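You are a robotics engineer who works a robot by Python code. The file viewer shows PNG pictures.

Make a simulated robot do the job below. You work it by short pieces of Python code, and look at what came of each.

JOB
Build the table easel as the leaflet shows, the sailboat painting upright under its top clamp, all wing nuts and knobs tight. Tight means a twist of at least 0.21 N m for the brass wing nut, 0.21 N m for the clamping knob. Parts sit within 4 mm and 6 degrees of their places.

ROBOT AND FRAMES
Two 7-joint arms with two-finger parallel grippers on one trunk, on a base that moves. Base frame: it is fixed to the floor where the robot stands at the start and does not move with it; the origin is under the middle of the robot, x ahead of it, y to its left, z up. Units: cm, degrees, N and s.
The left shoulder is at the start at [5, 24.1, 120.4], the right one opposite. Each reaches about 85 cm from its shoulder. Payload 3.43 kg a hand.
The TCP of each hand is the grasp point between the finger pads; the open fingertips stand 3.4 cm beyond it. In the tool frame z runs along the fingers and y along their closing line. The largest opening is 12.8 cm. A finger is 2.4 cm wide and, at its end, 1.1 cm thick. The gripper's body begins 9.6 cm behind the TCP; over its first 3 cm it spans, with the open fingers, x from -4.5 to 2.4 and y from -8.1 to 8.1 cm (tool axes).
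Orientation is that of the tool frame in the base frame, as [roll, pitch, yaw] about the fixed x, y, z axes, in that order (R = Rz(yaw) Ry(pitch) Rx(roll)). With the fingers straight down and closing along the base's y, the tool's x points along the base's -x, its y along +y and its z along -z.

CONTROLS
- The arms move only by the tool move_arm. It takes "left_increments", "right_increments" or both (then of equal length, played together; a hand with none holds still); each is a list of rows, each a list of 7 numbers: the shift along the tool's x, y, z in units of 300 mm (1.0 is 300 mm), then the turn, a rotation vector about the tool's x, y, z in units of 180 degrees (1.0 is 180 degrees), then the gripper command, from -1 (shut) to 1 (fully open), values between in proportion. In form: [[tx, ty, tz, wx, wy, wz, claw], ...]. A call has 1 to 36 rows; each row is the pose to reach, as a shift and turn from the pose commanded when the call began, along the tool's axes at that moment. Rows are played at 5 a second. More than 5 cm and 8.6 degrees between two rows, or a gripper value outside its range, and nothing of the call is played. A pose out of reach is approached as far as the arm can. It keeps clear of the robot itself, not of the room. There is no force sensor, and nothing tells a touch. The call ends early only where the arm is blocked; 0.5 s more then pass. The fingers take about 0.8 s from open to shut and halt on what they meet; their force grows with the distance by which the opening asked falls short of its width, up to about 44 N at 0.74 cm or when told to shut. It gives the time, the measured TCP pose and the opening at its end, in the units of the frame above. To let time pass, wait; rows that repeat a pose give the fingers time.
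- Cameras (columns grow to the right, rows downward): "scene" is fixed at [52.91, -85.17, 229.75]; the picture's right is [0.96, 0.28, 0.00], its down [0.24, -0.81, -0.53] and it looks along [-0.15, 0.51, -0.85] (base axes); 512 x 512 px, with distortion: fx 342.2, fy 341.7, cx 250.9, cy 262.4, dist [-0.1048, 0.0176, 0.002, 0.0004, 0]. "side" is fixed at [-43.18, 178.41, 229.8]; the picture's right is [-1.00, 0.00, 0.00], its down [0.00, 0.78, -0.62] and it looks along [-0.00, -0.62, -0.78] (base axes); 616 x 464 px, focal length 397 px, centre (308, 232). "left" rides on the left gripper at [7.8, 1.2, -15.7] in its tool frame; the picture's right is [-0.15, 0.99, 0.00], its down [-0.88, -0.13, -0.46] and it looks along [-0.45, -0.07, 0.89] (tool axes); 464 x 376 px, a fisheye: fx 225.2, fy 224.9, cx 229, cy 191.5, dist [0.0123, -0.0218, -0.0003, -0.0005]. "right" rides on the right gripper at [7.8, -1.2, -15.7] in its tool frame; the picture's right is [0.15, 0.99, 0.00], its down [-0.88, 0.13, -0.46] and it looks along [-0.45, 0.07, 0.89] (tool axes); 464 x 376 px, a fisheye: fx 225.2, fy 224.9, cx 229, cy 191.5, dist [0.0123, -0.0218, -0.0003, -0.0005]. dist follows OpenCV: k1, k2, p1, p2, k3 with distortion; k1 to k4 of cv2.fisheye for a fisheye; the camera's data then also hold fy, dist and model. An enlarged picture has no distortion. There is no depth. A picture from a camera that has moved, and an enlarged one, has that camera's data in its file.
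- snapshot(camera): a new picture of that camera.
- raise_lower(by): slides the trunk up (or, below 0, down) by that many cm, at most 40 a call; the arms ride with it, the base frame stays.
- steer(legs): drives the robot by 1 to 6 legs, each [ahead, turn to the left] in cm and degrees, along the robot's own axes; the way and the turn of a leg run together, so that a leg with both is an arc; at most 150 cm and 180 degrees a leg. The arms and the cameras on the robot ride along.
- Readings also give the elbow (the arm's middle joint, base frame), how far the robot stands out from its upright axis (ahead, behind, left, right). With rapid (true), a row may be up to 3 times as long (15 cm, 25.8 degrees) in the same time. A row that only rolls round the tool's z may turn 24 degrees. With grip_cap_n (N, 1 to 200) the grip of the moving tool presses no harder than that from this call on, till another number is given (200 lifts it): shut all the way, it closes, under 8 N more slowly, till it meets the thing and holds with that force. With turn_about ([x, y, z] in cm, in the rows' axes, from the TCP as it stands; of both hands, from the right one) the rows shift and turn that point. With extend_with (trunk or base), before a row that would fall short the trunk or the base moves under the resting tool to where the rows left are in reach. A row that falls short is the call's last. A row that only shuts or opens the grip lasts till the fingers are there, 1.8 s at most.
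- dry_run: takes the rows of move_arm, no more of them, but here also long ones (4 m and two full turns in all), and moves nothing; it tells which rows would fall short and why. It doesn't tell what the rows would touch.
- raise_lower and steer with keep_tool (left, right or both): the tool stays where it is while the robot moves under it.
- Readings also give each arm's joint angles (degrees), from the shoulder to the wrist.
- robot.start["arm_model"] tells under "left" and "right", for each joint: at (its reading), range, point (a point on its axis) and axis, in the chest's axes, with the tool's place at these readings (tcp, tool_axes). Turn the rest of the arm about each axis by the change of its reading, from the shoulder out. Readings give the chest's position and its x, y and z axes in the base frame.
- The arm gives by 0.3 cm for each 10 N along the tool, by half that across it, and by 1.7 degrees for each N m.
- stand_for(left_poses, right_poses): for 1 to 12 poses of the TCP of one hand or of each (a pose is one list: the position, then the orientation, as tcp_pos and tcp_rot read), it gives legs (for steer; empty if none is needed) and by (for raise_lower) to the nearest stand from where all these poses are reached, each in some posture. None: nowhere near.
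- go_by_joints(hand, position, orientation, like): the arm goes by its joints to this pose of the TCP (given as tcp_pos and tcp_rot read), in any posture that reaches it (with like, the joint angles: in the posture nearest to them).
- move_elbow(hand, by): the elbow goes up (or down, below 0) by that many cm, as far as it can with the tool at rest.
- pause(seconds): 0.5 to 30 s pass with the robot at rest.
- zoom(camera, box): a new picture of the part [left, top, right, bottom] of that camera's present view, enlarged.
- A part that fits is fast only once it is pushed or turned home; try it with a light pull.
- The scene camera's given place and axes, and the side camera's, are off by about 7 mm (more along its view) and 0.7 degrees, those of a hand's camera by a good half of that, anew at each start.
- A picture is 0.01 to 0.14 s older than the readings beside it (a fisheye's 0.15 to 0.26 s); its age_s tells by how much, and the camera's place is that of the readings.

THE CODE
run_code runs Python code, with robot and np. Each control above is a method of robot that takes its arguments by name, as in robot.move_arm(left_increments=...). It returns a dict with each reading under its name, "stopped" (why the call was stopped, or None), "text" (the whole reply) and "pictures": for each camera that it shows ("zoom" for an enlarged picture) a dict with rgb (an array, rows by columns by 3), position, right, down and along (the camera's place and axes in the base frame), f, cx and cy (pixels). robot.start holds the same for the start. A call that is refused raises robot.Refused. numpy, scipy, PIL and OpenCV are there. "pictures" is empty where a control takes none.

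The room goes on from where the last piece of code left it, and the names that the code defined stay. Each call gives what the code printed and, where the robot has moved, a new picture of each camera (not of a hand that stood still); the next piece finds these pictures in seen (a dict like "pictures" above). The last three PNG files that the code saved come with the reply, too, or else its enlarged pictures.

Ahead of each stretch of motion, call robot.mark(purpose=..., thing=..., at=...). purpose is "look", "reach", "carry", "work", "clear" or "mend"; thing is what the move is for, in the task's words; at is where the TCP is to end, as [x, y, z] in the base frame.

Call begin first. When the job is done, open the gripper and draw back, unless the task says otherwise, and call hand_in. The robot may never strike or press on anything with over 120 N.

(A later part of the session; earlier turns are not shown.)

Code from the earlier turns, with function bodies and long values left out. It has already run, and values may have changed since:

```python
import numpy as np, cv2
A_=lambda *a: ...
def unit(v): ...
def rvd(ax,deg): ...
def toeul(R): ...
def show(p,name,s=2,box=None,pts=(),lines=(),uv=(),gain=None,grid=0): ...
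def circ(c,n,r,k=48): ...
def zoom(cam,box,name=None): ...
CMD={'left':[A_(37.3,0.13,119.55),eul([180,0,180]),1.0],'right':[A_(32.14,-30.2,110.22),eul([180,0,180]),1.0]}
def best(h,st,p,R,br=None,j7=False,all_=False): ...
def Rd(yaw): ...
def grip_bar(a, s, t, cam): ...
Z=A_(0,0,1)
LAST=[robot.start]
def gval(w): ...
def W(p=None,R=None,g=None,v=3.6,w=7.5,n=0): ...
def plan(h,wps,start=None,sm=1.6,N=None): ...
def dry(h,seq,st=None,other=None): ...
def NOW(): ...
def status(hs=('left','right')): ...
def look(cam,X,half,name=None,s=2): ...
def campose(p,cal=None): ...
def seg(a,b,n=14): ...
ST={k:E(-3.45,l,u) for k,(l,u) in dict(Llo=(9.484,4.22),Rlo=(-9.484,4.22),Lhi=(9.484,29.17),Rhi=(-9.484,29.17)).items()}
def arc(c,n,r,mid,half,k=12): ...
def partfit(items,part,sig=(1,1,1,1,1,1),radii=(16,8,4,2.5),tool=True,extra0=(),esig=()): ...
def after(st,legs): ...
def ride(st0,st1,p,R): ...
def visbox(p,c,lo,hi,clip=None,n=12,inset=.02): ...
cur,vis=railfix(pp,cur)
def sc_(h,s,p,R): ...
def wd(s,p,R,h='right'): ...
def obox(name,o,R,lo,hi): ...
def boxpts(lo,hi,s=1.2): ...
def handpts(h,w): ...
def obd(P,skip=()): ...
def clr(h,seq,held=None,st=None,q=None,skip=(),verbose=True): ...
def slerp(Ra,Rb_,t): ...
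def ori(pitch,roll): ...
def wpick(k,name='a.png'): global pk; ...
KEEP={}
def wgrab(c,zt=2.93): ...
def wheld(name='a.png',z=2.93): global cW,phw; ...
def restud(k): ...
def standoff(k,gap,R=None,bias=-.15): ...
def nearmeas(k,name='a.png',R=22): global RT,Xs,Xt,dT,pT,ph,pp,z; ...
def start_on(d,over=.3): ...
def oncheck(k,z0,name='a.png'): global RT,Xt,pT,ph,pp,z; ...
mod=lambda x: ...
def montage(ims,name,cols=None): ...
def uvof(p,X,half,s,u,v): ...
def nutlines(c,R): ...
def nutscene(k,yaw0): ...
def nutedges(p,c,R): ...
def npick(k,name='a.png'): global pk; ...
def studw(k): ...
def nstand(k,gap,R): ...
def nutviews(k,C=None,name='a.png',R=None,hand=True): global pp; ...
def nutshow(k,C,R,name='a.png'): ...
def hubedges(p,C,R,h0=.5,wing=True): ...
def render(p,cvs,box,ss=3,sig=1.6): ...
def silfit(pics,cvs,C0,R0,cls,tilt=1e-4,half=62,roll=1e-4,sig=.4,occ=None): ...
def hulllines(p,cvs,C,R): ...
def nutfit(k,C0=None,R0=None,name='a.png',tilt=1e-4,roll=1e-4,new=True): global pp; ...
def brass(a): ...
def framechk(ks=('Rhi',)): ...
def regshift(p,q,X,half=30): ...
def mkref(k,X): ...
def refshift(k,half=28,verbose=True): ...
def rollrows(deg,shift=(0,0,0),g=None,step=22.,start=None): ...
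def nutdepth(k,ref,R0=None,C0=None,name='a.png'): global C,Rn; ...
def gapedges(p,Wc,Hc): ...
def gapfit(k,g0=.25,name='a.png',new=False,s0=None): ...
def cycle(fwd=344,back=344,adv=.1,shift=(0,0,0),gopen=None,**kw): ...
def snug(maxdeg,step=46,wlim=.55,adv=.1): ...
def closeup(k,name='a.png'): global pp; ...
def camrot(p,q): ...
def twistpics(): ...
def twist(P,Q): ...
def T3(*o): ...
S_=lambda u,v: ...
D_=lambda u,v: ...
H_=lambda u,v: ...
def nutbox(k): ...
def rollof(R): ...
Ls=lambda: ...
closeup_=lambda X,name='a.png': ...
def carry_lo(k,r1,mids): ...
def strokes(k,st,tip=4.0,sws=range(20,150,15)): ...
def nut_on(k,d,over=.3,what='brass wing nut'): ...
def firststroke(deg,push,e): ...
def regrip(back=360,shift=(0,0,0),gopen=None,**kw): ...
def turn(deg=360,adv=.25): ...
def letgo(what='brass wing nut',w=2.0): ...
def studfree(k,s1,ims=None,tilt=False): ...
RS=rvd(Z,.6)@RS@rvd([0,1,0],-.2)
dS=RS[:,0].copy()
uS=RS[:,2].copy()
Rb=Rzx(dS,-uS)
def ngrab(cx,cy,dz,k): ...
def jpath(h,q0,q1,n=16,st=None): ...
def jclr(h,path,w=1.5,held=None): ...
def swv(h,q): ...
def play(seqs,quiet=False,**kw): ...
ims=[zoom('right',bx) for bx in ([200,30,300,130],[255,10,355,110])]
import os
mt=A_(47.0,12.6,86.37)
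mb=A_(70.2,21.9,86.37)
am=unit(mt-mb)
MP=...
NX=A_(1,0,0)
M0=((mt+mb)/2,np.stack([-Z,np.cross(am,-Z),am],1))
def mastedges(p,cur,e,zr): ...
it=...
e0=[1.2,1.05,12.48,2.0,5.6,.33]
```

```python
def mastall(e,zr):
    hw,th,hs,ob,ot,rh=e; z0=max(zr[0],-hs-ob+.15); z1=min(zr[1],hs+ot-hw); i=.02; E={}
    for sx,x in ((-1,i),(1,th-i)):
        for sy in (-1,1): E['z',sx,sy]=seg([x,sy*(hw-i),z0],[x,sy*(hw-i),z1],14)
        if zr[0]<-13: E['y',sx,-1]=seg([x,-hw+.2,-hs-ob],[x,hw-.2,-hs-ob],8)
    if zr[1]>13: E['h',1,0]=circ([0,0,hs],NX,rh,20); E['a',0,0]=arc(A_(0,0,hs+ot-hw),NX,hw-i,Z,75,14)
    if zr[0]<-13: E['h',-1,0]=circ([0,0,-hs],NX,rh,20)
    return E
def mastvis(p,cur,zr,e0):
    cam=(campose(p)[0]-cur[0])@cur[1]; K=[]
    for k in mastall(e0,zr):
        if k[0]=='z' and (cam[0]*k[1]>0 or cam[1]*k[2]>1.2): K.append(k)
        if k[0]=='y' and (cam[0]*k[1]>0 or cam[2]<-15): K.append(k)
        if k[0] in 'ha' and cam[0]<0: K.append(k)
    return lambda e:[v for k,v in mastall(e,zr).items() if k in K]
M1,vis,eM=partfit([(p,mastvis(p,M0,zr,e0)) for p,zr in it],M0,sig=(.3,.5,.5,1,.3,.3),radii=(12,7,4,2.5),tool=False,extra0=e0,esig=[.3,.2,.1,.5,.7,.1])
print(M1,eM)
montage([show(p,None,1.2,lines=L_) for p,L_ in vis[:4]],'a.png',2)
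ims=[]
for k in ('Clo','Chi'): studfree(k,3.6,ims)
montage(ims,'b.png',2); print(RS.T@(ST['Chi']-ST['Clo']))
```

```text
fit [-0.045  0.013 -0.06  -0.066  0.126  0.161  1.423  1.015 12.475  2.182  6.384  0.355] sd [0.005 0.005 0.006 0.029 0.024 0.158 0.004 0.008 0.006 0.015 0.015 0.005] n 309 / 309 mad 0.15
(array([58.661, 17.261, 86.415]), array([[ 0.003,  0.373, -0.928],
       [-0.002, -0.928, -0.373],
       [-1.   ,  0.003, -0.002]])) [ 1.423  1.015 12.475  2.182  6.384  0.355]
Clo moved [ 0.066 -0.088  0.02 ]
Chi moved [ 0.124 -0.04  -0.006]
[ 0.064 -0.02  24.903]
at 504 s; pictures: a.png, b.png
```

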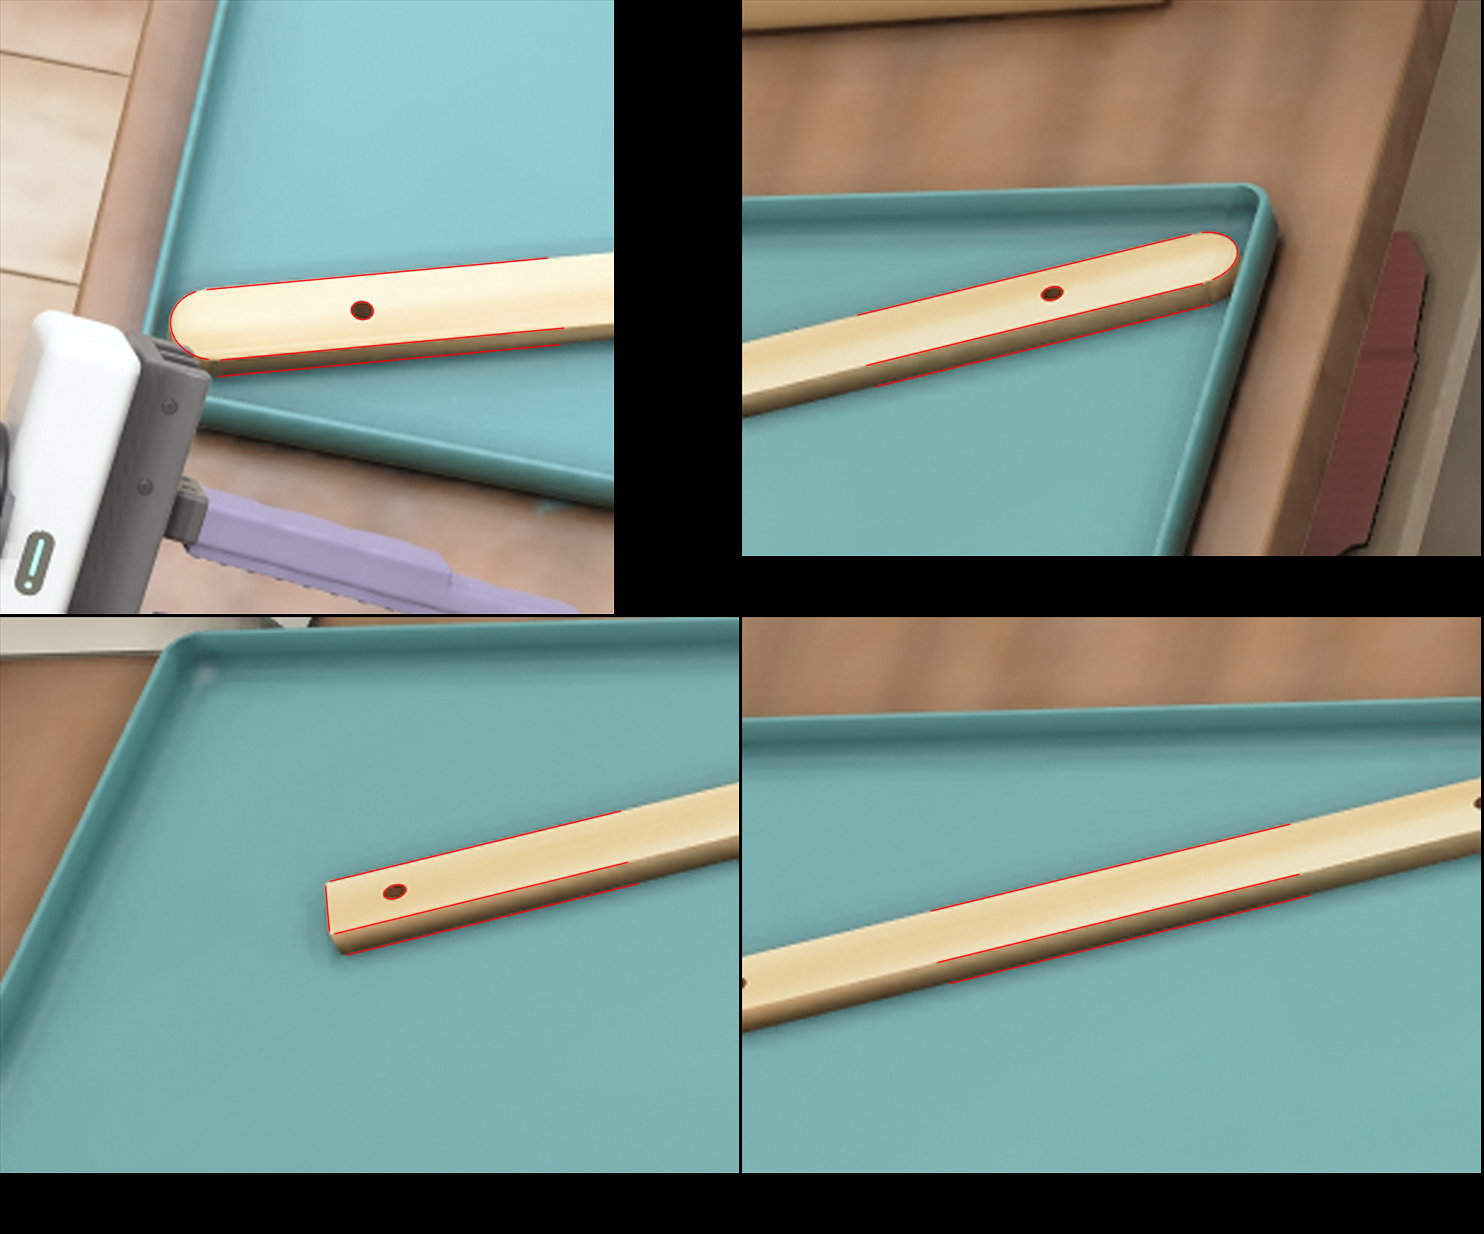

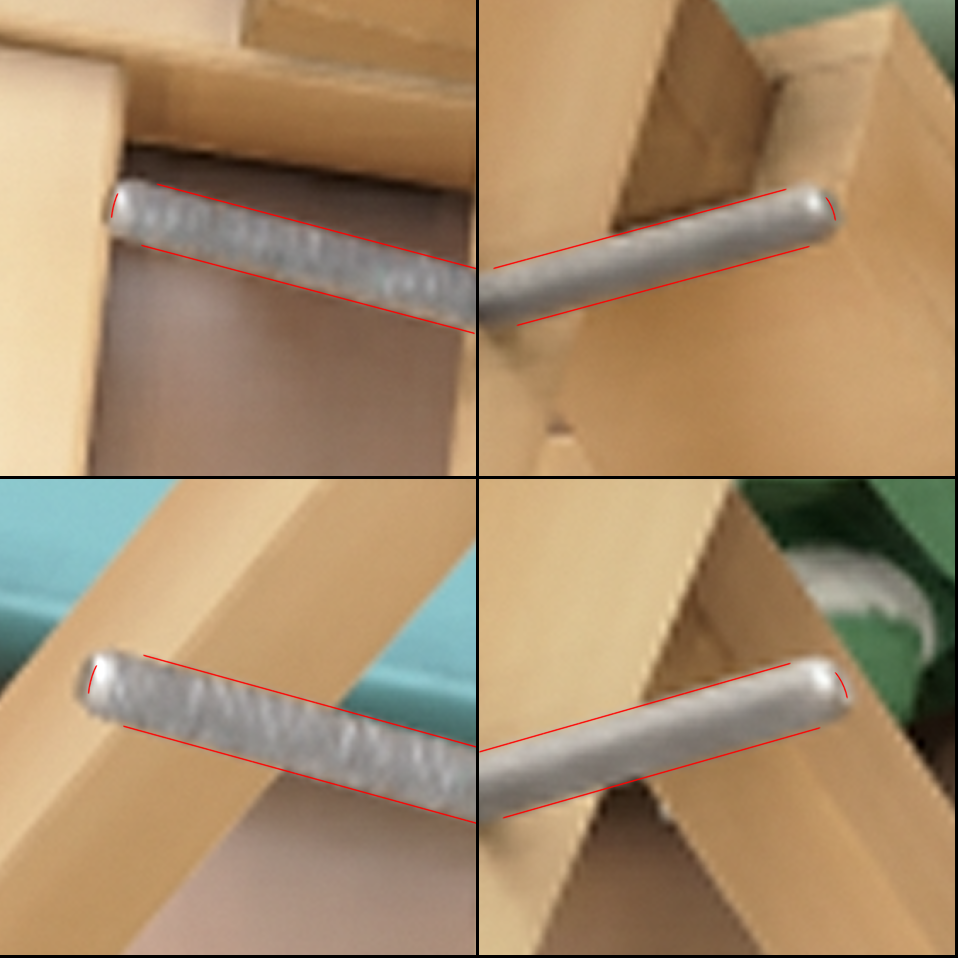

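```python
import time
RC=RS.copy()
Cm=(ST['Clo']+ST['Chi'])/2
am=M1[1][:,2]; yawM=np.degrees(np.arctan2(-am[1],-am[0]))
pMp=M1[0]+am*2; pMp[2]=88.9; RMp=Rd(yawM)
RMe=Rb@rvd(Z,180); pMe=Cm+uS*2+dS*.45
TASK={'mpick':('left',[(pMp,RMp),(pMp+[0,0,8],RMp)]),
 'mplace':('left',[(pMe,RMe),(pMe-dS*6,RMe)]),
 'lpick':('right',[(A_(51.4,-50.5,89.2),Rd(3)),(A_(51.4,-50.5,96),Rd(3))]),
 'Clo':('right',[(ST['Clo']-dS*1,Rb),(ST['Clo']-dS*6,Rb)]),
 'w5':('right',[(A_(82.56,-46,88.9),Rd(5)),(A_(82.56,-46,93),Rd(5))]),
 'k1':('right',[(A_(64.1,-41.8,89.5),Rd(5))]),
 'Chi':('right',[(ST['Chi']-dS*1,Rb),(ST['Chi']-dS*6,Rb)]),
 'cpick':('right',[(A_(55.8,-41.7,89.2),Rd(9)),(A_(55.8,-41.7,96),Rd(9))]),
 'w6':('right',[(A_(83.9,-62.9,88.9),Rd(5)),(A_(83.9,-62.9,93),Rd(5))])}
def tsc(s,k):
    h,P=TASK[k]; return min((lambda b:-99 if b is None else b[0])(best(h,s,p,R,br=[0,2])) for p,R in P)
t0=time.time(); RES=[]
for x in (0,4,8,12,15):
  for y in (-42,-37,-32,-27,-22,-17):
    for hd in (0,10,20,30,40):
        s=(x,y,hd,120.4); RES.append((s,{k:tsc(s,k) for k in TASK}))
print(time.time()-t0)
keys=['mpick','mplace','lpick','Clo','w5','k1']
RES.sort(key=lambda t:-min(t[1][k] for k in keys))
for s,r_ in RES[:14]: print(s,{k:float(v) for k,v in r_.items()})
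```

```text
4.142068862915039
(8, -22, 30, 120.4) {'mpick': 17.1, 'mplace': 8.2, 'lpick': 12.8, 'Clo': -1.4, 'w5': 33.9, 'k1': 34.2, 'Chi': 4.1, 'cpick': 18.4, 'w6': -99.0}
(8, -27, 30, 120.4) {'mpick': 15.2, 'mplace': 16.3, 'lpick': 9.9, 'Clo': -2.8, 'w5': 32.8, 'k1': 38.5, 'Chi': 13.7, 'cpick': 18.8, 'w6': -99.0}
(12, -37, 30, 120.4) {'mpick': 19.2, 'mplace': 6.5, 'lpick': 1.7, 'Clo': -3.8, 'w5': 33.4, 'k1': 35.5, 'Chi': 5.9, 'cpick': 16.6, 'w6': 33.1}
(12, -37, 20, 120.4) {'mpick': 32.8, 'mplace': -1.4, 'lpick': 9.9, 'Clo': -3.9, 'w5': 35.0, 'k1': 38.9, 'Chi': 1.2, 'cpick': 26.1, 'w6': 34.6}
(12, -32, 20, 120.4) {'mpick': 32.4, 'mplace': 2.2, 'lpick': 8.0, 'Clo': -4.8, 'w5': 34.6, 'k1': 39.1, 'Chi': 5.5, 'cpick': 21.5, 'w6': 33.8}
(12, -32, 30, 120.4) {'mpick': 26.8, 'mplace': 9.3, 'lpick': 0.7, 'Clo': -5.9, 'w5': 33.6, 'k1': 32.0, 'Chi': 9.3, 'cpick': 12.6, 'w6': 36.3}
(15, -37, 30, 120.4) {'mpick': 32.0, 'mplace': 0.5, 'lpick': -4.1, 'Clo': -6.1, 'w5': 34.2, 'k1': 29.0, 'Chi': 3.1, 'cpick': 11.0, 'w6': 34.0}
(12, -27, 30, 120.4) {'mpick': 27.6, 'mplace': 10.4, 'lpick': 1.8, 'Clo': -6.2, 'w5': 33.7, 'k1': 30.1, 'Chi': 7.9, 'cpick': 10.3, 'w6': 35.7}
(12, -27, 40, 120.4) {'mpick': 3.1, 'mplace': 7.8, 'lpick': -2.0, 'Clo': -7.2, 'w5': 34.2, 'k1': 23.1, 'Chi': 4.2, 'cpick': 3.7, 'w6': 36.5}
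(12, -42, 20, 120.4) {'mpick': 31.1, 'mplace': -2.8, 'lpick': 13.6, 'Clo': -7.3, 'w5': 26.7, 'k1': 38.6, 'Chi': -2.0, 'cpick': 32.1, 'w6': 34.8}
(15, -37, 20, 120.4) {'mpick': 30.4, 'mplace': -7.1, 'lpick': 4.0, 'Clo': -7.6, 'w5': 33.9, 'k1': 38.9, 'Chi': -1.6, 'cpick': 20.2, 'w6': 33.0}
(12, -27, 20, 120.4) {'mpick': 32.6, 'mplace': 7.6, 'lpick': 8.0, 'Clo': -7.7, 'w5': 33.8, 'k1': 39.0, 'Chi': 10.5, 'cpick': 18.5, 'w6': -99.0}
(15, -32, 30, 120.4) {'mpick': 33.4, 'mplace': 3.6, 'lpick': -5.3, 'Clo': -9.4, 'w5': 34.4, 'k1': 25.4, 'Chi': 6.7, 'cpick': 6.6, 'w6': 33.7}
(15, -42, 20, 120.4) {'mpick': 31.6, 'mplace': -8.7, 'lpick': 8.0, 'Clo': -10.3, 'w5': 34.8, 'k1': 39.0, 'Chi': -5.0, 'cpick': 26.4, 'w6': 33.1}
at 504 s; pictures: none, as the robot has not moved
```

```python
TASK['Clo']=('right',[(ST['Clo']-dS*1.5,Rb),(ST['Clo']-dS*6,Rb)])
RES=[]
for x in (-2,1,4,7,10,13):
  for y in (-42,-37,-32,-27,-22):
    for hd in (10,18,26,34,42,50):
      for z in (106,113,120.4):
        s=(x,y,hd,z); RES.append((s,{k:tsc(s,k) for k in TASK}))
for keys in (['mpick','mplace','lpick','Clo','w5','k1'],['mpick','mplace','lpick','Clo'],['lpick','Clo','w5','k1'],['lpick','Clo','k1'],['cpick','Chi','w6','k1']):
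    RES.sort(key=lambda t:-min(t[1][k] for k in keys)); print(keys)
    for s,r_ in RES[:6]: print(s,{k:float(v) for k,v in r_.items()})
```

```text
['mpick', 'mplace', 'lpick', 'Clo', 'w5', 'k1']
(10, -27, 26, 106) {'mpick': 22.0, 'mplace': 9.6, 'lpick': 9.9, 'Clo': 2.4, 'w5': 25.3, 'k1': 28.5, 'Chi': 11.3, 'cpick': 19.2, 'w6': -99.0}
(7, -22, 26, 113) {'mpick': 21.8, 'mplace': 10.9, 'lpick': 16.7, 'Clo': 1.8, 'w5': 26.7, 'k1': 28.4, 'Chi': 14.2, 'cpick': 23.5, 'w6': -99.0}
(7, -27, 26, 113) {'mpick': 21.3, 'mplace': 19.2, 'lpick': 14.4, 'Clo': 1.2, 'w5': 27.4, 'k1': 32.2, 'Chi': 17.4, 'cpick': 24.2, 'w6': -99.0}
(10, -27, 34, 113) {'mpick': 13.5, 'mplace': 13.9, 'lpick': 3.9, 'Clo': -0.9, 'w5': 27.5, 'k1': 29.9, 'Chi': 7.6, 'cpick': 11.6, 'w6': 30.4}
(10, -32, 26, 106) {'mpick': 18.5, 'mplace': 15.5, 'lpick': 9.3, 'Clo': -1.6, 'w5': 22.4, 'k1': 26.8, 'Chi': 13.0, 'cpick': 21.7, 'w6': 21.0}
(13, -32, 34, 106) {'mpick': 14.6, 'mplace': 9.5, 'lpick': -1.6, 'Clo': -1.7, 'w5': 21.0, 'k1': 26.3, 'Chi': 4.1, 'cpick': 9.2, 'w6': 32.3}
['mpick', 'mplace', 'lpick', 'Clo']
(-2, -22, 10, 120.4) {'mpick': 28.2, 'mplace': 20.7, 'lpick': 33.1, 'Clo': 16.2, 'w5': -99.0, 'k1': 35.7, 'Chi': 25.8, 'cpick': 32.3, 'w6': -99.0}
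(-2, -22, 10, 113) {'mpick': 25.0, 'mplace': 21.7, 'lpick': 26.5, 'Clo': 14.5, 'w5': -99.0, 'k1': 33.3, 'Chi': 26.3, 'cpick': 28.4, 'w6': -99.0}
(1, -22, 10, 106) {'mpick': 21.5, 'mplace': 21.0, 'lpick': 22.9, 'Clo': 14.2, 'w5': -99.0, 'k1': 28.7, 'Chi': 25.6, 'cpick': 26.0, 'w6': -99.0}
(1, -22, 10, 113) {'mpick': 26.3, 'mplace': 19.6, 'lpick': 27.0, 'Clo': 11.4, 'w5': -99.0, 'k1': 32.3, 'Chi': 24.0, 'cpick': 26.5, 'w6': -99.0}
(1, -22, 18, 113) {'mpick': 19.5, 'mplace': 16.3, 'lpick': 33.9, 'Clo': 10.6, 'w5': -99.0, 'k1': 31.1, 'Chi': 25.8, 'cpick': 26.9, 'w6': -99.0}
(1, -22, 10, 120.4) {'mpick': 33.5, 'mplace': 17.7, 'lpick': 33.5, 'Clo': 10.5, 'w5': -99.0, 'k1': 36.7, 'Chi': 22.0, 'cpick': 32.9, 'w6': -99.0}
['lpick', 'Clo', 'w5', 'k1']
(4, -32, 42, 106) {'mpick': -99.0, 'mplace': 9.1, 'lpick': 12.3, 'Clo': 9.5, 'w5': 25.6, 'k1': 34.4, 'Chi': 12.4, 'cpick': 21.9, 'w6': -99.0}
(1, -37, 50, 106) {'mpick': -99.0, 'mplace': 2.8, 'lpick': 14.3, 'Clo': 9.1, 'w5': 22.1, 'k1': 33.9, 'Chi': 11.6, 'cpick': 25.2, 'w6': -99.0}
(4, -42, 50, 106) {'mpick': -99.0, 'mplace': 12.0, 'lpick': 8.4, 'Clo': 8.6, 'w5': 28.6, 'k1': 34.4, 'Chi': 12.7, 'cpick': 22.1, 'w6': 25.0}
(4, -42, 42, 106) {'mpick': -99.0, 'mplace': 20.6, 'lpick': 13.1, 'Clo': 8.0, 'w5': 22.5, 'k1': 24.0, 'Chi': 15.8, 'cpick': 26.3, 'w6': -99.0}
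(1, -42, 50, 113) {'mpick': -99.0, 'mplace': 8.9, 'lpick': 12.9, 'Clo': 7.3, 'w5': 27.8, 'k1': 33.2, 'Chi': 16.4, 'cpick': 26.8, 'w6': -99.0}
(4, -37, 50, 106) {'mpick': -99.0, 'mplace': 7.0, 'lpick': 8.2, 'Clo': 7.3, 'w5': 29.4, 'k1': 34.7, 'Chi': 11.6, 'cpick': 18.8, 'w6': 22.2}
['lpick', 'Clo', 'k1']
(-2, -22, 10, 106) {'mpick': -99.0, 'mplace': 21.9, 'lpick': 20.2, 'Clo': 17.5, 'w5': -99.0, 'k1': 26.4, 'Chi': 25.7, 'cpick': 24.7, 'w6': -99.0}
(-2, -27, 26, 106) {'mpick': -99.0, 'mplace': 12.8, 'lpick': 28.2, 'Clo': 16.3, 'w5': -99.0, 'k1': 24.6, 'Chi': 24.2, 'cpick': 23.1, 'w6': -99.0}
(-2, -22, 10, 120.4) {'mpick': 28.2, 'mplace': 20.7, 'lpick': 33.1, 'Clo': 16.2, 'w5': -99.0, 'k1': 35.7, 'Chi': 25.8, 'cpick': 32.3, 'w6': -99.0}
(-2, -27, 10, 120.4) {'mpick': -99.0, 'mplace': 25.8, 'lpick': 33.1, 'Clo': 15.3, 'w5': -99.0, 'k1': 33.6, 'Chi': 20.4, 'cpick': 32.2, 'w6': -99.0}
(-2, -27, 18, 106) {'mpick': -99.0, 'mplace': 21.2, 'lpick': 25.0, 'Clo': 14.6, 'w5': -99.0, 'k1': 28.5, 'Chi': 24.3, 'cpick': 23.6, 'w6': -99.0}
(-2, -22, 10, 113) {'mpick': 25.0, 'mplace': 21.7, 'lpick': 26.5, 'Clo': 14.5, 'w5': -99.0, 'k1': 33.3, 'Chi': 26.3, 'cpick': 28.4, 'w6': -99.0}
['cpick', 'Chi', 'w6', 'k1']
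(7, -37, 42, 113) {'mpick': -99.0, 'mplace': 19.2, 'lpick': 3.9, 'Clo': 4.0, 'w5': 29.6, 'k1': 32.7, 'Chi': 16.3, 'cpick': 16.5, 'w6': 32.3}
(4, -42, 50, 113) {'mpick': -99.0, 'mplace': 13.1, 'lpick': 6.6, 'Clo': 5.7, 'w5': 33.4, 'k1': 38.7, 'Chi': 16.0, 'cpick': 20.5, 'w6': 33.7}
(7, -37, 42, 120.4) {'mpick': -99.0, 'mplace': 19.3, 'lpick': 3.9, 'Clo': 1.1, 'w5': 33.1, 'k1': 35.8, 'Chi': 15.6, 'cpick': 16.5, 'w6': 35.8}
(4, -42, 42, 113) {'mpick': -99.0, 'mplace': 21.7, 'lpick': 11.4, 'Clo': 5.2, 'w5': 29.7, 'k1': 31.0, 'Chi': 15.3, 'cpick': 25.8, 'w6': 27.8}
(7, -37, 34, 106) {'mpick': -99.0, 'mplace': 24.9, 'lpick': 10.7, 'Clo': 2.8, 'w5': 25.1, 'k1': 26.6, 'Chi': 15.1, 'cpick': 24.6, 'w6': 21.2}
(7, -32, 34, 113) {'mpick': -99.0, 'mplace': 19.8, 'lpick': 8.5, 'Clo': 2.1, 'w5': 29.4, 'k1': 27.3, 'Chi': 15.0, 'cpick': 19.7, 'w6': 25.9}
at 504 s; pictures: none, as the robot has not moved
```

```python
def mastgrasp(tilt,along=2.,lift=.15):
    # tool pose in the mast's frame (x into the mast, z to the round end), camera on the top side
    R=grip_bar(Z,-NX,tilt,1); t=np.radians(tilt)
    tip=A_(1.085-lift-1.05*np.sin(t),0,along); return tip-3.4*R[:,2],R
RMast=RS.copy(); MF=(Cm+dS*2.92,RMast)
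def at_(part,g): return part[0]+part[1]@g[0],part[1]@g[1]
for tilt in (0,12):
    g=mastgrasp(tilt); pp_,Rp_=at_(M1,g); pe_,Re_=at_(MF,g)
    TASK['mpick']=('left',[(pp_,Rp_),(pp_+[0,0,8],Rp_)]); TASK['mplace']=('left',[(pe_,Re_),(pe_-dS*6,Re_)])
    RES=[]
    for x in (-4,-2,0,2):
      for y in (-30,-27,-24,-21):
        for hd in (4,10,16,22):
            s=(x,y,hd,120.4); RES.append((s,{k:tsc(s,k) for k in ('mpick','mplace','lpick','Clo','k1')}))
    RES.sort(key=lambda t:-min(t[1].values())); print(tilt,pp_)
    for s,r_ in RES[:8]:
        print(s,{k:float(v) for k,v in r_.items()},best('left',s,pp_,Rp_,br=[0,2])[3],best('left',s,pe_,Re_,br=[0,2])[3])
status()
```

```text
0 [56.798 16.519 88.876]
(-2, -21, 4, 120.4) {'mpick': 33.5, 'mplace': 21.2, 'lpick': 32.7, 'Clo': 18.1, 'k1': 27.6} [  86.   32. -100.   47.   96.  -79.   33.] [  95.   15. -101.  105.   14.  -89.  -79.]
(-2, -24, 4, 120.4) {'mpick': 32.9, 'mplace': 23.4, 'lpick': 32.7, 'Clo': 18.0, 'k1': 24.4} [  86.   33. -100.   43.   96.  -79.   27.] [ 103.   18. -111.  109.   19.  -85.  -71.]
(0, -21, 4, 120.4) {'mpick': 32.1, 'mplace': 18.5, 'lpick': 33.0, 'Clo': 17.1, 'k1': 33.0} [  87.   37. -101.   57.   95.  -78.   37.] [ 103.   13. -109.  109.   20.  -90.  -70.]
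(-2, -21, 10, 120.4) {'mpick': 28.7, 'mplace': 19.7, 'lpick': 33.1, 'Clo': 16.6, 'k1': 35.7} [ 82.  17. -90.  30.  88. -82.  25.] [ 87.   8. -93.  99.   9. -86. -88.]
(0, -24, 4, 120.4) {'mpick': 31.9, 'mplace': 20.3, 'lpick': 33.1, 'Clo': 16.3, 'k1': 30.3} [  86.   38. -100.   53.   95.  -78.   32.] [ 104.   18. -111.  113.   19.  -88.  -70.]
(-2, -24, 10, 120.4) {'mpick': 27.6, 'mplace': 23.8, 'lpick': 33.1, 'Clo': 15.6, 'k1': 35.6} [ 82.  16. -89.  22.  89. -82.  18.] [ 87.  14. -93. 103.   8. -84. -88.]
(-2, -27, 4, 120.4) {'mpick': 32.0, 'mplace': 20.5, 'lpick': 32.7, 'Clo': 13.9, 'k1': 20.2} [  88.   32. -111.   37.  107.  -76.   21.] [ 104.   23. -112.  112.   17.  -83.  -71.]
(2, -21, 4, 120.4) {'mpick': 30.7, 'mplace': 15.9, 'lpick': 33.3, 'Clo': 13.3, 'k1': 36.3} [  87.   42. -101.   65.   94.  -77.   41.] [ 111.   10. -117.  113.   26.  -90.  -61.]
12 [56.141 16.255 89.018]
(-4, -27, 10, 120.4) {'mpick': 37.8, 'mplace': 28.8, 'lpick': 32.8, 'Clo': 18.7, 'k1': 28.3} [ 81.  29. -89.  45.  81. -72.  29.] [ 92.  17. -89.  98.  27. -78. -97.]
(-4, -24, 10, 120.4) {'mpick': 37.3, 'mplace': 24.6, 'lpick': 32.8, 'Clo': 18.6, 'k1': 31.7} [ 81.  28. -89.  49.  80. -72.  35.] [ 92.  12. -89.  95.  27. -80. -96.]
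(-2, -21, 4, 120.4) {'mpick': 39.7, 'mplace': 25.0, 'lpick': 32.7, 'Clo': 18.1, 'k1': 27.6} [  87.   43. -102.   71.   83.  -68.   49.] [100.  15. -97. 102.  32. -85. -85.]
(-2, -24, 4, 120.4) {'mpick': 40.2, 'mplace': 27.0, 'lpick': 32.7, 'Clo': 18.0, 'k1': 24.4} [  87.   44. -101.   68.   85.  -68.   44.] [100.  21. -98. 106.  32. -83. -86.]
(-4, -21, 10, 120.4) {'mpick': 36.3, 'mplace': 20.3, 'lpick': 32.7, 'Clo': 17.8, 'k1': 34.5} [ 81.  27. -90.  53.  79. -73.  39.] [ 92.   7. -89.  91.  27. -82. -96.]
(0, -21, 4, 120.4) {'mpick': 39.7, 'mplace': 22.7, 'lpick': 33.0, 'Clo': 17.1, 'k1': 33.0} [  88.   46. -102.   77.   82.  -68.   52.] [100.  16. -97. 106.  33. -88. -83.]
(-2, -21, 10, 120.4) {'mpick': 39.6, 'mplace': 21.2, 'lpick': 33.1, 'Clo': 16.6, 'k1': 35.7} [ 81.  32. -90.  61.  77. -73.  44.] [ 92.   8. -89.  96.  27. -85. -94.]
(0, -24, 4, 120.4) {'mpick': 40.2, 'mplace': 23.2, 'lpick': 33.1, 'Clo': 16.3, 'k1': 30.3} [  88.   48. -102.   75.   83.  -68.   47.] [ 109.   20. -106.  110.   37.  -82.  -77.]
left t 504.3 pos [ 12.66  23.2  107.92] err(tool) [ 0.157 -0.038 -0.053] [ 0.07  0.   -0.1 ] w 4.17 q [ 117   70 -104  103   94  -86   30] chest z 120.82
right t 504.3 pos [52.53 -6.41 97.84] err(tool) [-0.089 -0.019  0.079] [-0.21 -0.1  -0.01] w 2.19 q [ 63   6 -86  76 -12 -98 -39] chest z 120.82
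at 504 s; pictures: none, as the robot has not moved
```

```python
g=mastgrasp(0); pp_,Rp_=at_(M1,g); pe_,Re_=at_(MF,g)
TASK['mpick']=('left',[(pp_,Rp_),(pp_+[0,0,8],Rp_)]); TASK['mplace']=('left',[(pe_,Re_),(pe_-dS*6,Re_)])
s0=NOW()
for leg in ([14,-8],[16,-10],[16,-14],[13,-16],[11,-20],[8,-24],[17,-6]):
    F=after(s0,[leg]); print(leg,np.round(F,1),{k:float(tsc(F,k)) for k in ('mpick','mplace','lpick','Clo','w5','k1')},'wd',wd(F,pp_,Rp_,'left').round(1),wd(F,*TASK['w5'][1][1]).round(1))
    for l2 in ([-11,0],[-14,0],[-11,-15],[-14,-15]):
        B_=after(F,[l2]); print('     ',l2,np.round(B_,1),{k:float(tsc(B_,k)) for k in ('Clo','k1','Chi','cpick')})
```

```text
[14, -8] [  6.4 -28.6  26.4 120.8] {'mpick': 15.4, 'mplace': 20.7, 'lpick': 15.1, 'Clo': -0.7, 'w5': -99.0, 'k1': 39.2} wd 61.0 61.1
      [-11, 0] [ -3.4 -33.4  26.4 120.8] {'Clo': 11.8, 'k1': 37.3, 'Chi': 21.6, 'cpick': 33.3}
      [-14, 0] [ -6.1 -34.8  26.4 120.8] {'Clo': 13.1, 'k1': 36.3, 'Chi': 22.8, 'cpick': 32.8}
      [-11, -15] [ -4.  -32.1  11.4 120.8] {'Clo': 13.0, 'k1': 24.1, 'Chi': 15.5, 'cpick': 33.8}
      [-14, -15] [ -6.8 -33.1  11.4 120.8] {'Clo': 11.9, 'k1': -99.0, 'Chi': 13.5, 'cpick': 34.4}
[16, -10] [  8.3 -27.8  24.4 120.8] {'mpick': 28.8, 'mplace': 16.4, 'lpick': 12.6, 'Clo': -2.3, 'w5': 34.1, 'k1': 39.3} wd 58.2 60.0
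      [-11, 0] [ -1.8 -32.3  24.4 120.8] {'Clo': 10.1, 'k1': 37.5, 'Chi': 20.5, 'cpick': 33.5}
      [-14, 0] [ -4.5 -33.6  24.4 120.8] {'Clo': 12.1, 'k1': 36.7, 'Chi': 21.2, 'cpick': 33.0}
      [-11, -15] [ -2.2 -31.    9.4 120.8] {'Clo': 12.2, 'k1': 27.0, 'Chi': 15.0, 'cpick': 33.7}
      [-14, -15] [ -5.1 -31.8   9.4 120.8] {'Clo': 11.7, 'k1': -99.0, 'Chi': 13.5, 'cpick': 34.8}
[16, -14] [  8.5 -28.3  20.4 120.8] {'mpick': 34.5, 'mplace': 12.6, 'lpick': 14.9, 'Clo': -0.4, 'w5': -99.0, 'k1': 39.2} wd 56.5 61.2
      [-11, 0] [ -1.8 -32.1  20.4 120.8] {'Clo': 11.5, 'k1': 37.1, 'Chi': 19.1, 'cpick': 33.2}
      [-14, 0] [ -4.6 -33.2  20.4 120.8] {'Clo': 13.9, 'k1': 36.1, 'Chi': 19.8, 'cpick': 32.7}
      [-11, -15] [ -2.2 -30.7   5.4 120.8] {'Clo': 9.0, 'k1': 16.5, 'Chi': 11.1, 'cpick': 33.8}
      [-14, -15] [ -5.1 -31.4   5.4 120.8] {'Clo': 8.2, 'k1': -99.0, 'Chi': 9.5, 'cpick': 29.9}
[13, -16] [  5.9 -29.9  18.4 120.8] {'mpick': 33.1, 'mplace': 14.4, 'lpick': 22.1, 'Clo': 1.6, 'w5': -99.0, 'k1': 38.7} wd 58.6 64.6
      [-11, 0] [ -4.5 -33.3  18.4 120.8] {'Clo': 15.1, 'k1': 35.8, 'Chi': 19.7, 'cpick': 32.5}
      [-14, 0] [ -7.3 -34.3  18.4 120.8] {'Clo': 17.1, 'k1': -99.0, 'Chi': 20.1, 'cpick': 32.6}
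      [-11, -15] [ -4.8 -31.9   3.4 120.8] {'Clo': 5.1, 'k1': -99.0, 'Chi': 6.2, 'cpick': 26.5}
      [-14, -15] [ -7.8 -32.5   3.4 120.8] {'Clo': 3.5, 'k1': -99.0, 'Chi': 3.8, 'cpick': 19.1}
[11, -20] [  4.3 -31.1  14.4 120.8] {'mpick': 32.7, 'mplace': 13.3, 'lpick': 29.5, 'Clo': 6.3, 'w5': -99.0, 'k1': 38.0} wd 58.9 67.9
      [-11, 0] [ -6.3 -33.8  14.4 120.8] {'Clo': 13.9, 'k1': -99.0, 'Chi': 16.0, 'cpick': 33.9}
      [-14, 0] [ -9.3 -34.6  14.4 120.8] {'Clo': 12.6, 'k1': -99.0, 'Chi': 14.0, 'cpick': 33.7}
      [-11, -15] [ -6.6 -32.4  -0.6 120.8] {'Clo': -0.7, 'k1': -99.0, 'Chi': -0.7, 'cpick': 13.4}
      [-14, -15] [ -9.6 -32.8  -0.6 120.8] {'Clo': -2.7, 'k1': -99.0, 'Chi': -4.0, 'cpick': -99.0}
[8, -24] [  1.7 -32.6  10.4 120.8] {'mpick': 31.0, 'mplace': 13.8, 'lpick': 34.0, 'Clo': 7.7, 'w5': -99.0, 'k1': 34.0} wd 60.3 72.3
      [-11, 0] [ -9.1 -34.6  10.4 120.8] {'Clo': 7.8, 'k1': -99.0, 'Chi': 8.7, 'cpick': 27.0}
      [-14, 0] [-12.1 -35.1  10.4 120.8] {'Clo': 5.9, 'k1': -99.0, 'Chi': 5.6, 'cpick': -99.0}
      [-11, -15] [ -9.3 -33.2  -4.6 120.8] {'Clo': -8.6, 'k1': -99.0, 'Chi': -11.2, 'cpick': -99.0}
      [-14, -15] [-12.3 -33.3  -4.6 120.8] {'Clo': -12.3, 'k1': -99.0, 'Chi': -21.3, 'cpick': -99.0}
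[17, -6] [  8.8 -26.8  28.4 120.8] {'mpick': 22.7, 'mplace': 17.3, 'lpick': 9.2, 'Clo': -4.8, 'w5': 32.9, 'k1': 39.0} wd 59.0 58.0
      [-11, 0] [ -0.8 -32.   28.4 120.8] {'Clo': 7.1, 'k1': 38.1, 'Chi': 20.1, 'cpick': 33.9}
      [-14, 0] [ -3.5 -33.4  28.4 120.8] {'Clo': 11.3, 'k1': 37.5, 'Chi': 23.0, 'cpick': 33.4}
      [-11, -15] [ -1.4 -30.7  13.4 120.8] {'Clo': 12.6, 'k1': 36.2, 'Chi': 17.7, 'cpick': 32.8}
      [-14, -15] [ -4.2 -31.8  13.4 120.8] {'Clo': 15.1, 'k1': 28.9, 'Chi': 18.1, 'cpick': 32.8}
at 504 s; pictures: none, as the robot has not moved
```

```python
try: nutbox('Llo')
except Exception as e: print(e)
LEG=[[9.5,-23]]; F=after(s0,LEG); print(F)
gM=mastgrasp(0,along=3.5); pMp,RMp=at_(M1,gM); pMe,RMe=at_(MF,gM)
pL,RL=ride(F,s0,pMp+[0,0,7.5],RMp); pR,RR=ride(F,s0,A_(51.4,-50.5,99),Rd(3))
print(pL,pR,wd(F,pMp,RMp,'left'))
p0,R0,_=CMD['right']; r0=rollof(R0); rR=-(toeul(RR)[2]+180-5); print(r0,rR)
wr=[W(p0-dS*3.8,v=2.2),W(A_(46.5,-10,100),ori(.62,r0+15),w=8.3),W(A_(47,-21,100.5),ori(.15,r0+60),w=8.3),W(pR,RR,g=gval(8.3),w=8.3)]
sR=plan('right',wr); print(dry('right',sR)); tr,_=clr('right',sR)
def q6tab(h,seq,st=None,k=2):
    for i,(p,R,g) in list(enumerate(seq))[::k]:
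        q,sw,B,sc,El=best(h,st or NOW(),p,R,j7=True,all_=True); m=(B==0)&(sw>=-20)&(sw<=120)
        print(i,np.round(q[m,5]).astype(int))
print(swv('right',A_(LAST[0]['right_joint angles'])),[round(swv('right',t[:7])) for t in tr[::2]]); q6tab('right',sR)
```

```text
(np.float64(3.0326212145880547), np.float64(-31.95809303788765), 11.399999999999999, 120.82)
[23.827 28.942 96.372] [ 46.107 -33.799  99.   ] 57.750952093137094
-136.99999999999997 -21.0
every row is in reach
0 [51.8 -6.6 98.1] [ 63   6 -87  77 -12 -99 -39] m 15 e0.0 fing 0.0 nutLlo;
1 [50.1 -6.7 98.4] [  63    5  -87   80  -13 -102  -40] m 12 e0.0 fing 1.6 nutLlo;
2 [48.7 -7.2 98.8] [  63    5  -85   83  -11 -105  -40] m 9 e0.0 fing 3.0 nutLlo;
3 [48.  -7.9 99.2] [  62    6  -80   87   -6 -107  -40] m 7 e0.0 fing 3.6 nutLlo;
4 [47.5 -8.7 99.5] [  62    7  -74   90   -1 -109  -40] m 5 e0.0 fing 4.0 nutLlo;
5 [46.9 -9.4 99.8] [  61    8  -68   92    4 -111  -40] m 4 e0.0 fing 4.5 nutLlo;
6 [ 46.6 -10.4 100. ] [  60    8  -63   94    8 -113  -39] m 1 e0.0 fing 5.1 nutLlo;
7 [ 46.6 -11.9 100.1] [  60    9  -59   94   13 -114  -35] m 1 e1.1 fing 5.2 stClo;
8 [ 46.7 -13.4 100.2] [  62   11  -58   95   20 -114  -28] m 1 e2.1 fing 4.1 stClo;
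9 [ 46.7 -14.9 100.2] [  66   15  -60   95   31 -114  -18] m 1 e1.9 fing 3.7 stClo;
10 [ 46.8 -16.4 100.3] [  69   19  -62   96   42 -114  -10] m 1 e0.9 fing 4.0 stClo;
11 [ 46.9 -18.  100.4] [  70   23  -61   96   49 -114   -4] m 1 e0.3 fing 4.1 stClo;
12 [ 46.9 -19.5 100.4] [  69   26  -58   96   55 -114    1] m 1 e0.1 fing 4.8 stClo;
13 [ 47.  -21.1 100.4] [  68   29  -56   97   59 -114    6] m 1 e0.1 fing 5.9 stClo;
14 [ 46.9 -22.8 100.3] [  68   32  -55   99   62 -114   13] m 1 e0.1 
15 [ 46.7 -24.6 100.1] [  67   35  -55  100   65 -114   21] m 1 e0.1 
16 [ 46.6 -26.4  99.9] [  67   38  -54  102   68 -114   28] m 1 e0.1 
17 [ 46.5 -28.2  99.7] [  65   41  -53  104   70 -114   35] m 1 e0.0 
18 [ 46.4 -29.9  99.5] [  64   44  -51  105   72 -114   42] m 1 e0.0 
19 [ 46.3 -31.7  99.2] [  62   46  -49  107   74 -114   49] m 1 e0.0 
20 [ 46.1 -33.2  99.1] [  60   49  -47  108   76 -114   54] m 1 e0.0 
21 [ 46.1 -33.8  99. ] [  59   50  -46  108   76 -113   56] m 1 e0.0 
72.74329656773443 [72, 70, 62, 54, 53, 62, 61, 61, 63, 63, 63]
0 [ -58  -64  -70  -76  -81  -86  -90  -94  -97  -99 -100 -100  -99  -98  -95]
2 [ -64  -70  -76  -82  -88  -93  -97 -101 -104 -105 -106 -106 -104 -102  -98]
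4 [ -76  -83  -89  -94  -99 -103 -106 -108 -109 -109 -107 -105 -101  -97  -92]
6 [ -90  -96 -102 -106 -110 -112 -114 -114 -112 -110 -106 -102  -97  -91  -85]
8 [-102 -108 -112 -116 -119 -120 -120 -118 -116 -112 -107 -101  -95  -88  -81]
10 [-113 -118 -122 -125 -126 -126 -124 -121 -116 -111 -105  -98  -91  -84  -77]
12 [-123 -127 -130 -132 -131 -129 -126 -121 -115 -109 -102  -95  -87  -80  -72]
14 [-130 -134 -136 -136 -135 -132 -127 -121 -115 -108 -100  -93  -85  -77  -70]
16 [-134 -138 -140 -140 -138 -134 -129 -123 -116 -109 -101  -93  -85  -77  -70]
18 [-139 -143 -144 -144 -141 -136 -131 -124 -116 -109 -101  -93  -85  -77  -69]
20 [-142 -146 -147 -146 -143 -137 -131 -124 -116 -108 -100  -92  -84  -75  -68]
at 504 s; pictures: scene, side
```

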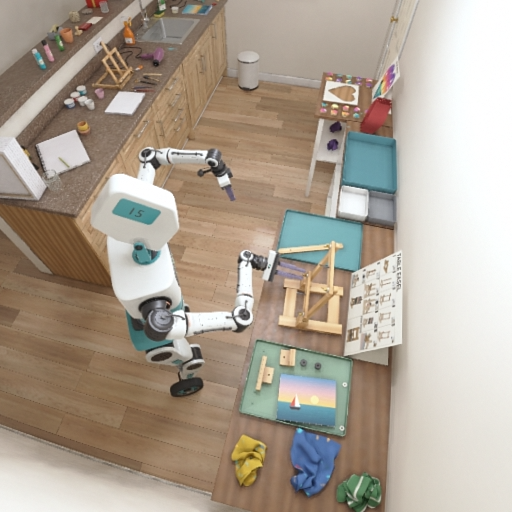

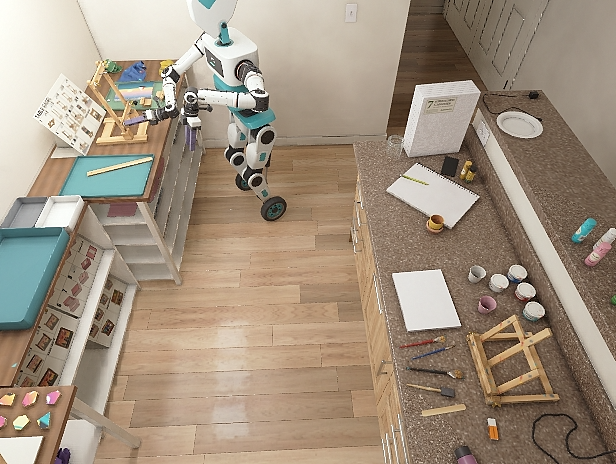

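```python
for yaw in (3,183):
    q,sw,B,sc,El=best('right',F,A_(51.4,-50.5,89.2),Rd(yaw),j7=True,all_=True)
    print(yaw,[(int(sw[i]),np.round(q[i]).astype(int).tolist(),int(sc[i])) for i in range(len(q)) if B[i] in(0,2) and 40<=sw[i]<=110 and sc[i]>-20])
for roll in (0,180):
    q,sw,B,sc,El=best('right',F,ST['Clo']-dS*3,Rb@rvd(Z,roll),j7=True,all_=True)
    print(roll,[(int(sw[i]),np.round(q[i]).astype(int).tolist(),int(sc[i])) for i in range(len(q)) if B[i] in(0,2) and -20<=sw[i]<=130 and sc[i]>-20])
```

```text
3 [(40, [31, 33, -22, 106, 46, -119, 40], -4), (50, [35, 40, -31, 106, 55, -113, 46], 1), (60, [42, 47, -41, 106, 62, -106, 50], 8), (70, [51, 52, -54, 106, 69, -99, 54], 16), (80, [63, 56, -70, 106, 75, -91, 56], 23), (90, [77, 57, -88, 106, 80, -83, 58], 31), (100, [91, 56, -106, 106, 86, -75, 59], 37), (110, [103, 53, -122, 106, 92, -67, 59], 24), (110, [-77, 127, 58, 106, 92, -67, 59], -10)]
183 [(40, [31, 33, -22, 106, 46, -119, -140], -4), (50, [35, 40, -31, 106, 55, -113, -134], 1), (60, [42, 47, -41, 106, 62, -106, -130], 8), (70, [51, 52, -54, 106, 69, -99, -126], 16), (80, [63, 56, -70, 106, 75, -91, -124], 23), (90, [77, 57, -88, 106, 80, -83, -122], 31), (100, [91, 56, -106, 106, 86, -75, -121], 37), (110, [103, 53, -122, 106, 92, -67, -121], 24), (110, [-77, 127, 58, 106, 92, -67, -121], -10)]
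0 [(10, [17, -11, -58, 97, -59, -77, 60], -16), (20, [24, -7, -64, 97, -53, -83, 64], -5), (30, [31, -5, -70, 97, -47, -89, 69], 0), (40, [38, -2, -76, 97, -40, -94, 75], 5), (50, [45, -1, -83, 97, -33, -99, 81], 8), (60, [53, -1, -90, 97, -25, -103, 88], 9), (70, [60, -1, -96, 97, -17, -105, 95], 9), (80, [67, -2, -103, 97, -8, -107, 103], 7), (90, [74, -4, -109, 97, 0, -108, 111], 7), (100, [81, -7, -115, 97, 9, -107, 118], 7), (110, [88, -11, -121, 97, 18, -105, 126], 5), (120, [94, -15, -126, 97, 26, -102, 133], 1), (130, [100, -19, -131, 97, 34, -98, 140], -2)]
180 [(10, [17, -11, -58, 97, -59, -77, -120], -16), (20, [24, -7, -64, 97, -53, -83, -116], -5), (30, [31, -5, -70, 97, -47, -89, -111], 0), (40, [38, -2, -76, 97, -40, -94, -105], 5), (50, [45, -1, -83, 97, -33, -99, -99], 8), (60, [53, -1, -90, 97, -25, -103, -92], 9), (70, [60, -1, -96, 97, -17, -105, -85], 9), (80, [67, -2, -103, 97, -8, -107, -77], 7), (90, [74, -4, -109, 97, 0, -108, -69], 7), (100, [81, -7, -115, 97, 9, -107, -62], 7), (110, [88, -11, -121, 97, 18, -105, -54], 5), (120, [94, -15, -126, 97, 26, -102, -47], 1), (130, [100, -19, -131, 97, 34, -98, -40], -2)]
at 504 s; pictures: none, as the robot has not moved
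```

```python
pR,RR=ride(F,s0,A_(51.4,-50.5,99),Rd(183))
wr=[W(p0-dS*3.8,v=2.2),W(A_(46,-10,100),ori(.62,r0-14),w=8.3),W(A_(45,-21,100),ori(.18,r0-40),w=8.3),W(pR,RR,g=gval(8.3),w=8.3)]
sR=plan('right',wr); print(dry('right',sR)); tr,_=clr('right',sR)
print([round(swv('right',t[:7])) for t in tr[::2]])
sL=plan('left',[W(pL,RL,g=gval(5.2))],N=len(sR)); print(dry('left',sL)); trL,_=clr('left',sL[::5]+sL[-1:])
for t in np.linspace(0,1,6):
    s=after(s0,[[LEG[0][0]*t,LEG[0][1]*t]])
    o=[]
    for h,(p,R),w in (('right',(pR,RR),8.3),('left',(pL,RL),5.2)):
        p_,R_=ride(s0,s,p,R); o.append((np.round(p_,1),min((obd(p_+P@R_.T) for P in handpts(h,w).values()),key=lambda t:t[0])))
    print(o)
```

```text
every row is in reach
0 [51.7 -6.6 98.1] [ 63   6 -87  77 -12 -99 -39] m 15 e0.0 fing 0.0 nutLlo;
1 [50.  -6.8 98.5] [  63    5  -87   80  -12 -103  -40] m 12 e0.0 fing 1.8 nutLlo;
2 [48.5 -7.3 98.9] [  63    6  -85   85   -9 -105  -43] m 9 e0.0 fing 3.2 nutLlo;
3 [47.7 -8.  99.2] [  64    8  -81   89   -2 -107  -49] m 8 e0.0 fing 3.9 nutLlo;
4 [47.  -8.8 99.5] [  65    9  -77   93    5 -109  -54] m 6 e0.0 fing 4.5 nutLlo;
5 [46.4 -9.7 99.8] [  65   10  -73   94   13 -111  -60] m 4 e0.0 fing 5.2 nutLlo;
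6 [ 45.9 -11.2 100. ] [  66   13  -69   97   20 -112  -65] m 3 e0.0 fing 5.9 nutLlo;
7 [ 45.7 -13.3 100. ] [  65   16  -65  100   28 -113  -71] m 2 e0.0 fing 5.8 stClo;
8 [ 45.5 -15.4 100. ] [  65   20  -61  103   36 -113  -77] m 1 e0.0 fing 5.9 stClo;
9 [ 45.3 -17.6 100. ] [  65   23  -58  103   44 -114  -82] m 1 e0.1 
10 [ 45.1 -19.8 100. ] [  66   27  -57  103   53 -114  -87] m 1 e0.1 
11 [ 45.2 -22.5  99.9] [  66   32  -55  104   60 -114  -94] m 1 e0.0 
12 [ 45.4 -26.   99.6] [  64   38  -53  106   66 -113 -102] m 1 e0.0 
13 [ 45.7 -29.5  99.3] [  62   44  -50  108   71 -113 -112] m 2 e0.0 
14 [ 46.  -32.6  99.1] [  61   49  -49  108   76 -112 -120] m 2 e0.0 
15 [ 46.1 -33.8  99. ] [  60   51  -48  108   77 -112 -124] m 2 e0.0 
[72, 70, 66, 62, 60, 60, 61, 64]
every row is in reach
0 [ 13.   23.4 107.7] [ 116   70 -105  102   93  -85   30] m 29 e0.0 
1 [ 16.5  25.2 104.1] [ 111   60 -107   90   95  -82   30] m 32 e0.0 
2 [21.1 27.5 99.2] [ 103   46 -108   68  100  -81   27] m 33 e0.0 
3 [23.8 28.9 96.4] [  97   36 -108   49  104  -83   22] m 32 e0.0 
4 [23.8 28.9 96.4] [  97   36 -108   49  104  -83   22] m 32 e0.0 
[(array([ 46.1, -33.8,  99. ]), (np.float64(7.461000069641702), 'nutRhi')), (array([23.8, 28.9, 96.4]), (np.float64(13.059033997582029), 'table'))]
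[(array([ 47.7, -36.9,  99. ]), (np.float64(6.884806051757643), 'ledge')), (array([30.5, 27.4, 96.4]), (np.float64(8.678565993793146), 'table'))]
[(array([ 49. , -40.2,  99. ]), (np.float64(6.799999999999983), 'ledge')), (array([37.1, 25.3, 96.4]), (np.float64(7.678822542140892), 'table'))]
[(array([ 50.1, -43.6,  99. ]), (np.float64(6.799999999999997), 'ledge')), (array([43.4, 22.7, 96.4]), (np.float64(7.658805664600919), 'table'))]
[(array([ 50.9, -47. ,  99. ]), (np.float64(6.799999999999997), 'ledge')), (array([49.5, 19.6, 96.4]), (np.float64(7.658805664600919), 'table'))]
[(array([ 51.4, -50.5,  99. ]), (np.float64(6.799999999999997), 'ledge')), (array([55.4, 16. , 96.4]), (np.float64(7.658805664600919), 'table'))]
at 504 s; pictures: scene, side
```

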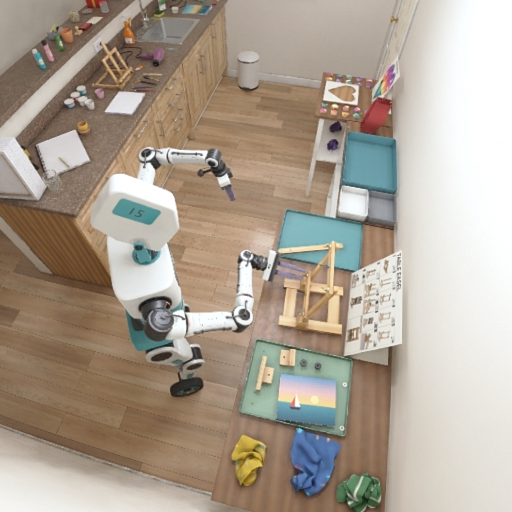

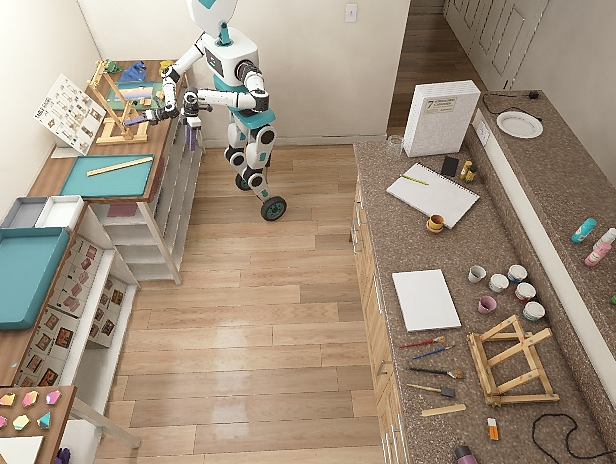

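```python
robot.mark(purpose='reach',thing='mast',at=[float(v) for v in pMp])
play({'right':sR,'left':sL})
```

```text
right t 508.2 pos [ 46.21 -33.86  99.1 ] err(tool) [ 0.066  0.1   -0.1  ] [0.1 0.1 0.2] w 8.26 q [  76   57  -69  109   86 -101 -122] chest z 120.76
left t 508.2 pos [24.07 29.02 96.37] err(tool) [-0.227 -0.116  0.003] [ 0.14 -0.27 -0.09] w 5.68 q [  96   36 -107   49  103  -83   22] chest z 120.76
at 508 s; pictures: scene, right, left, side
```

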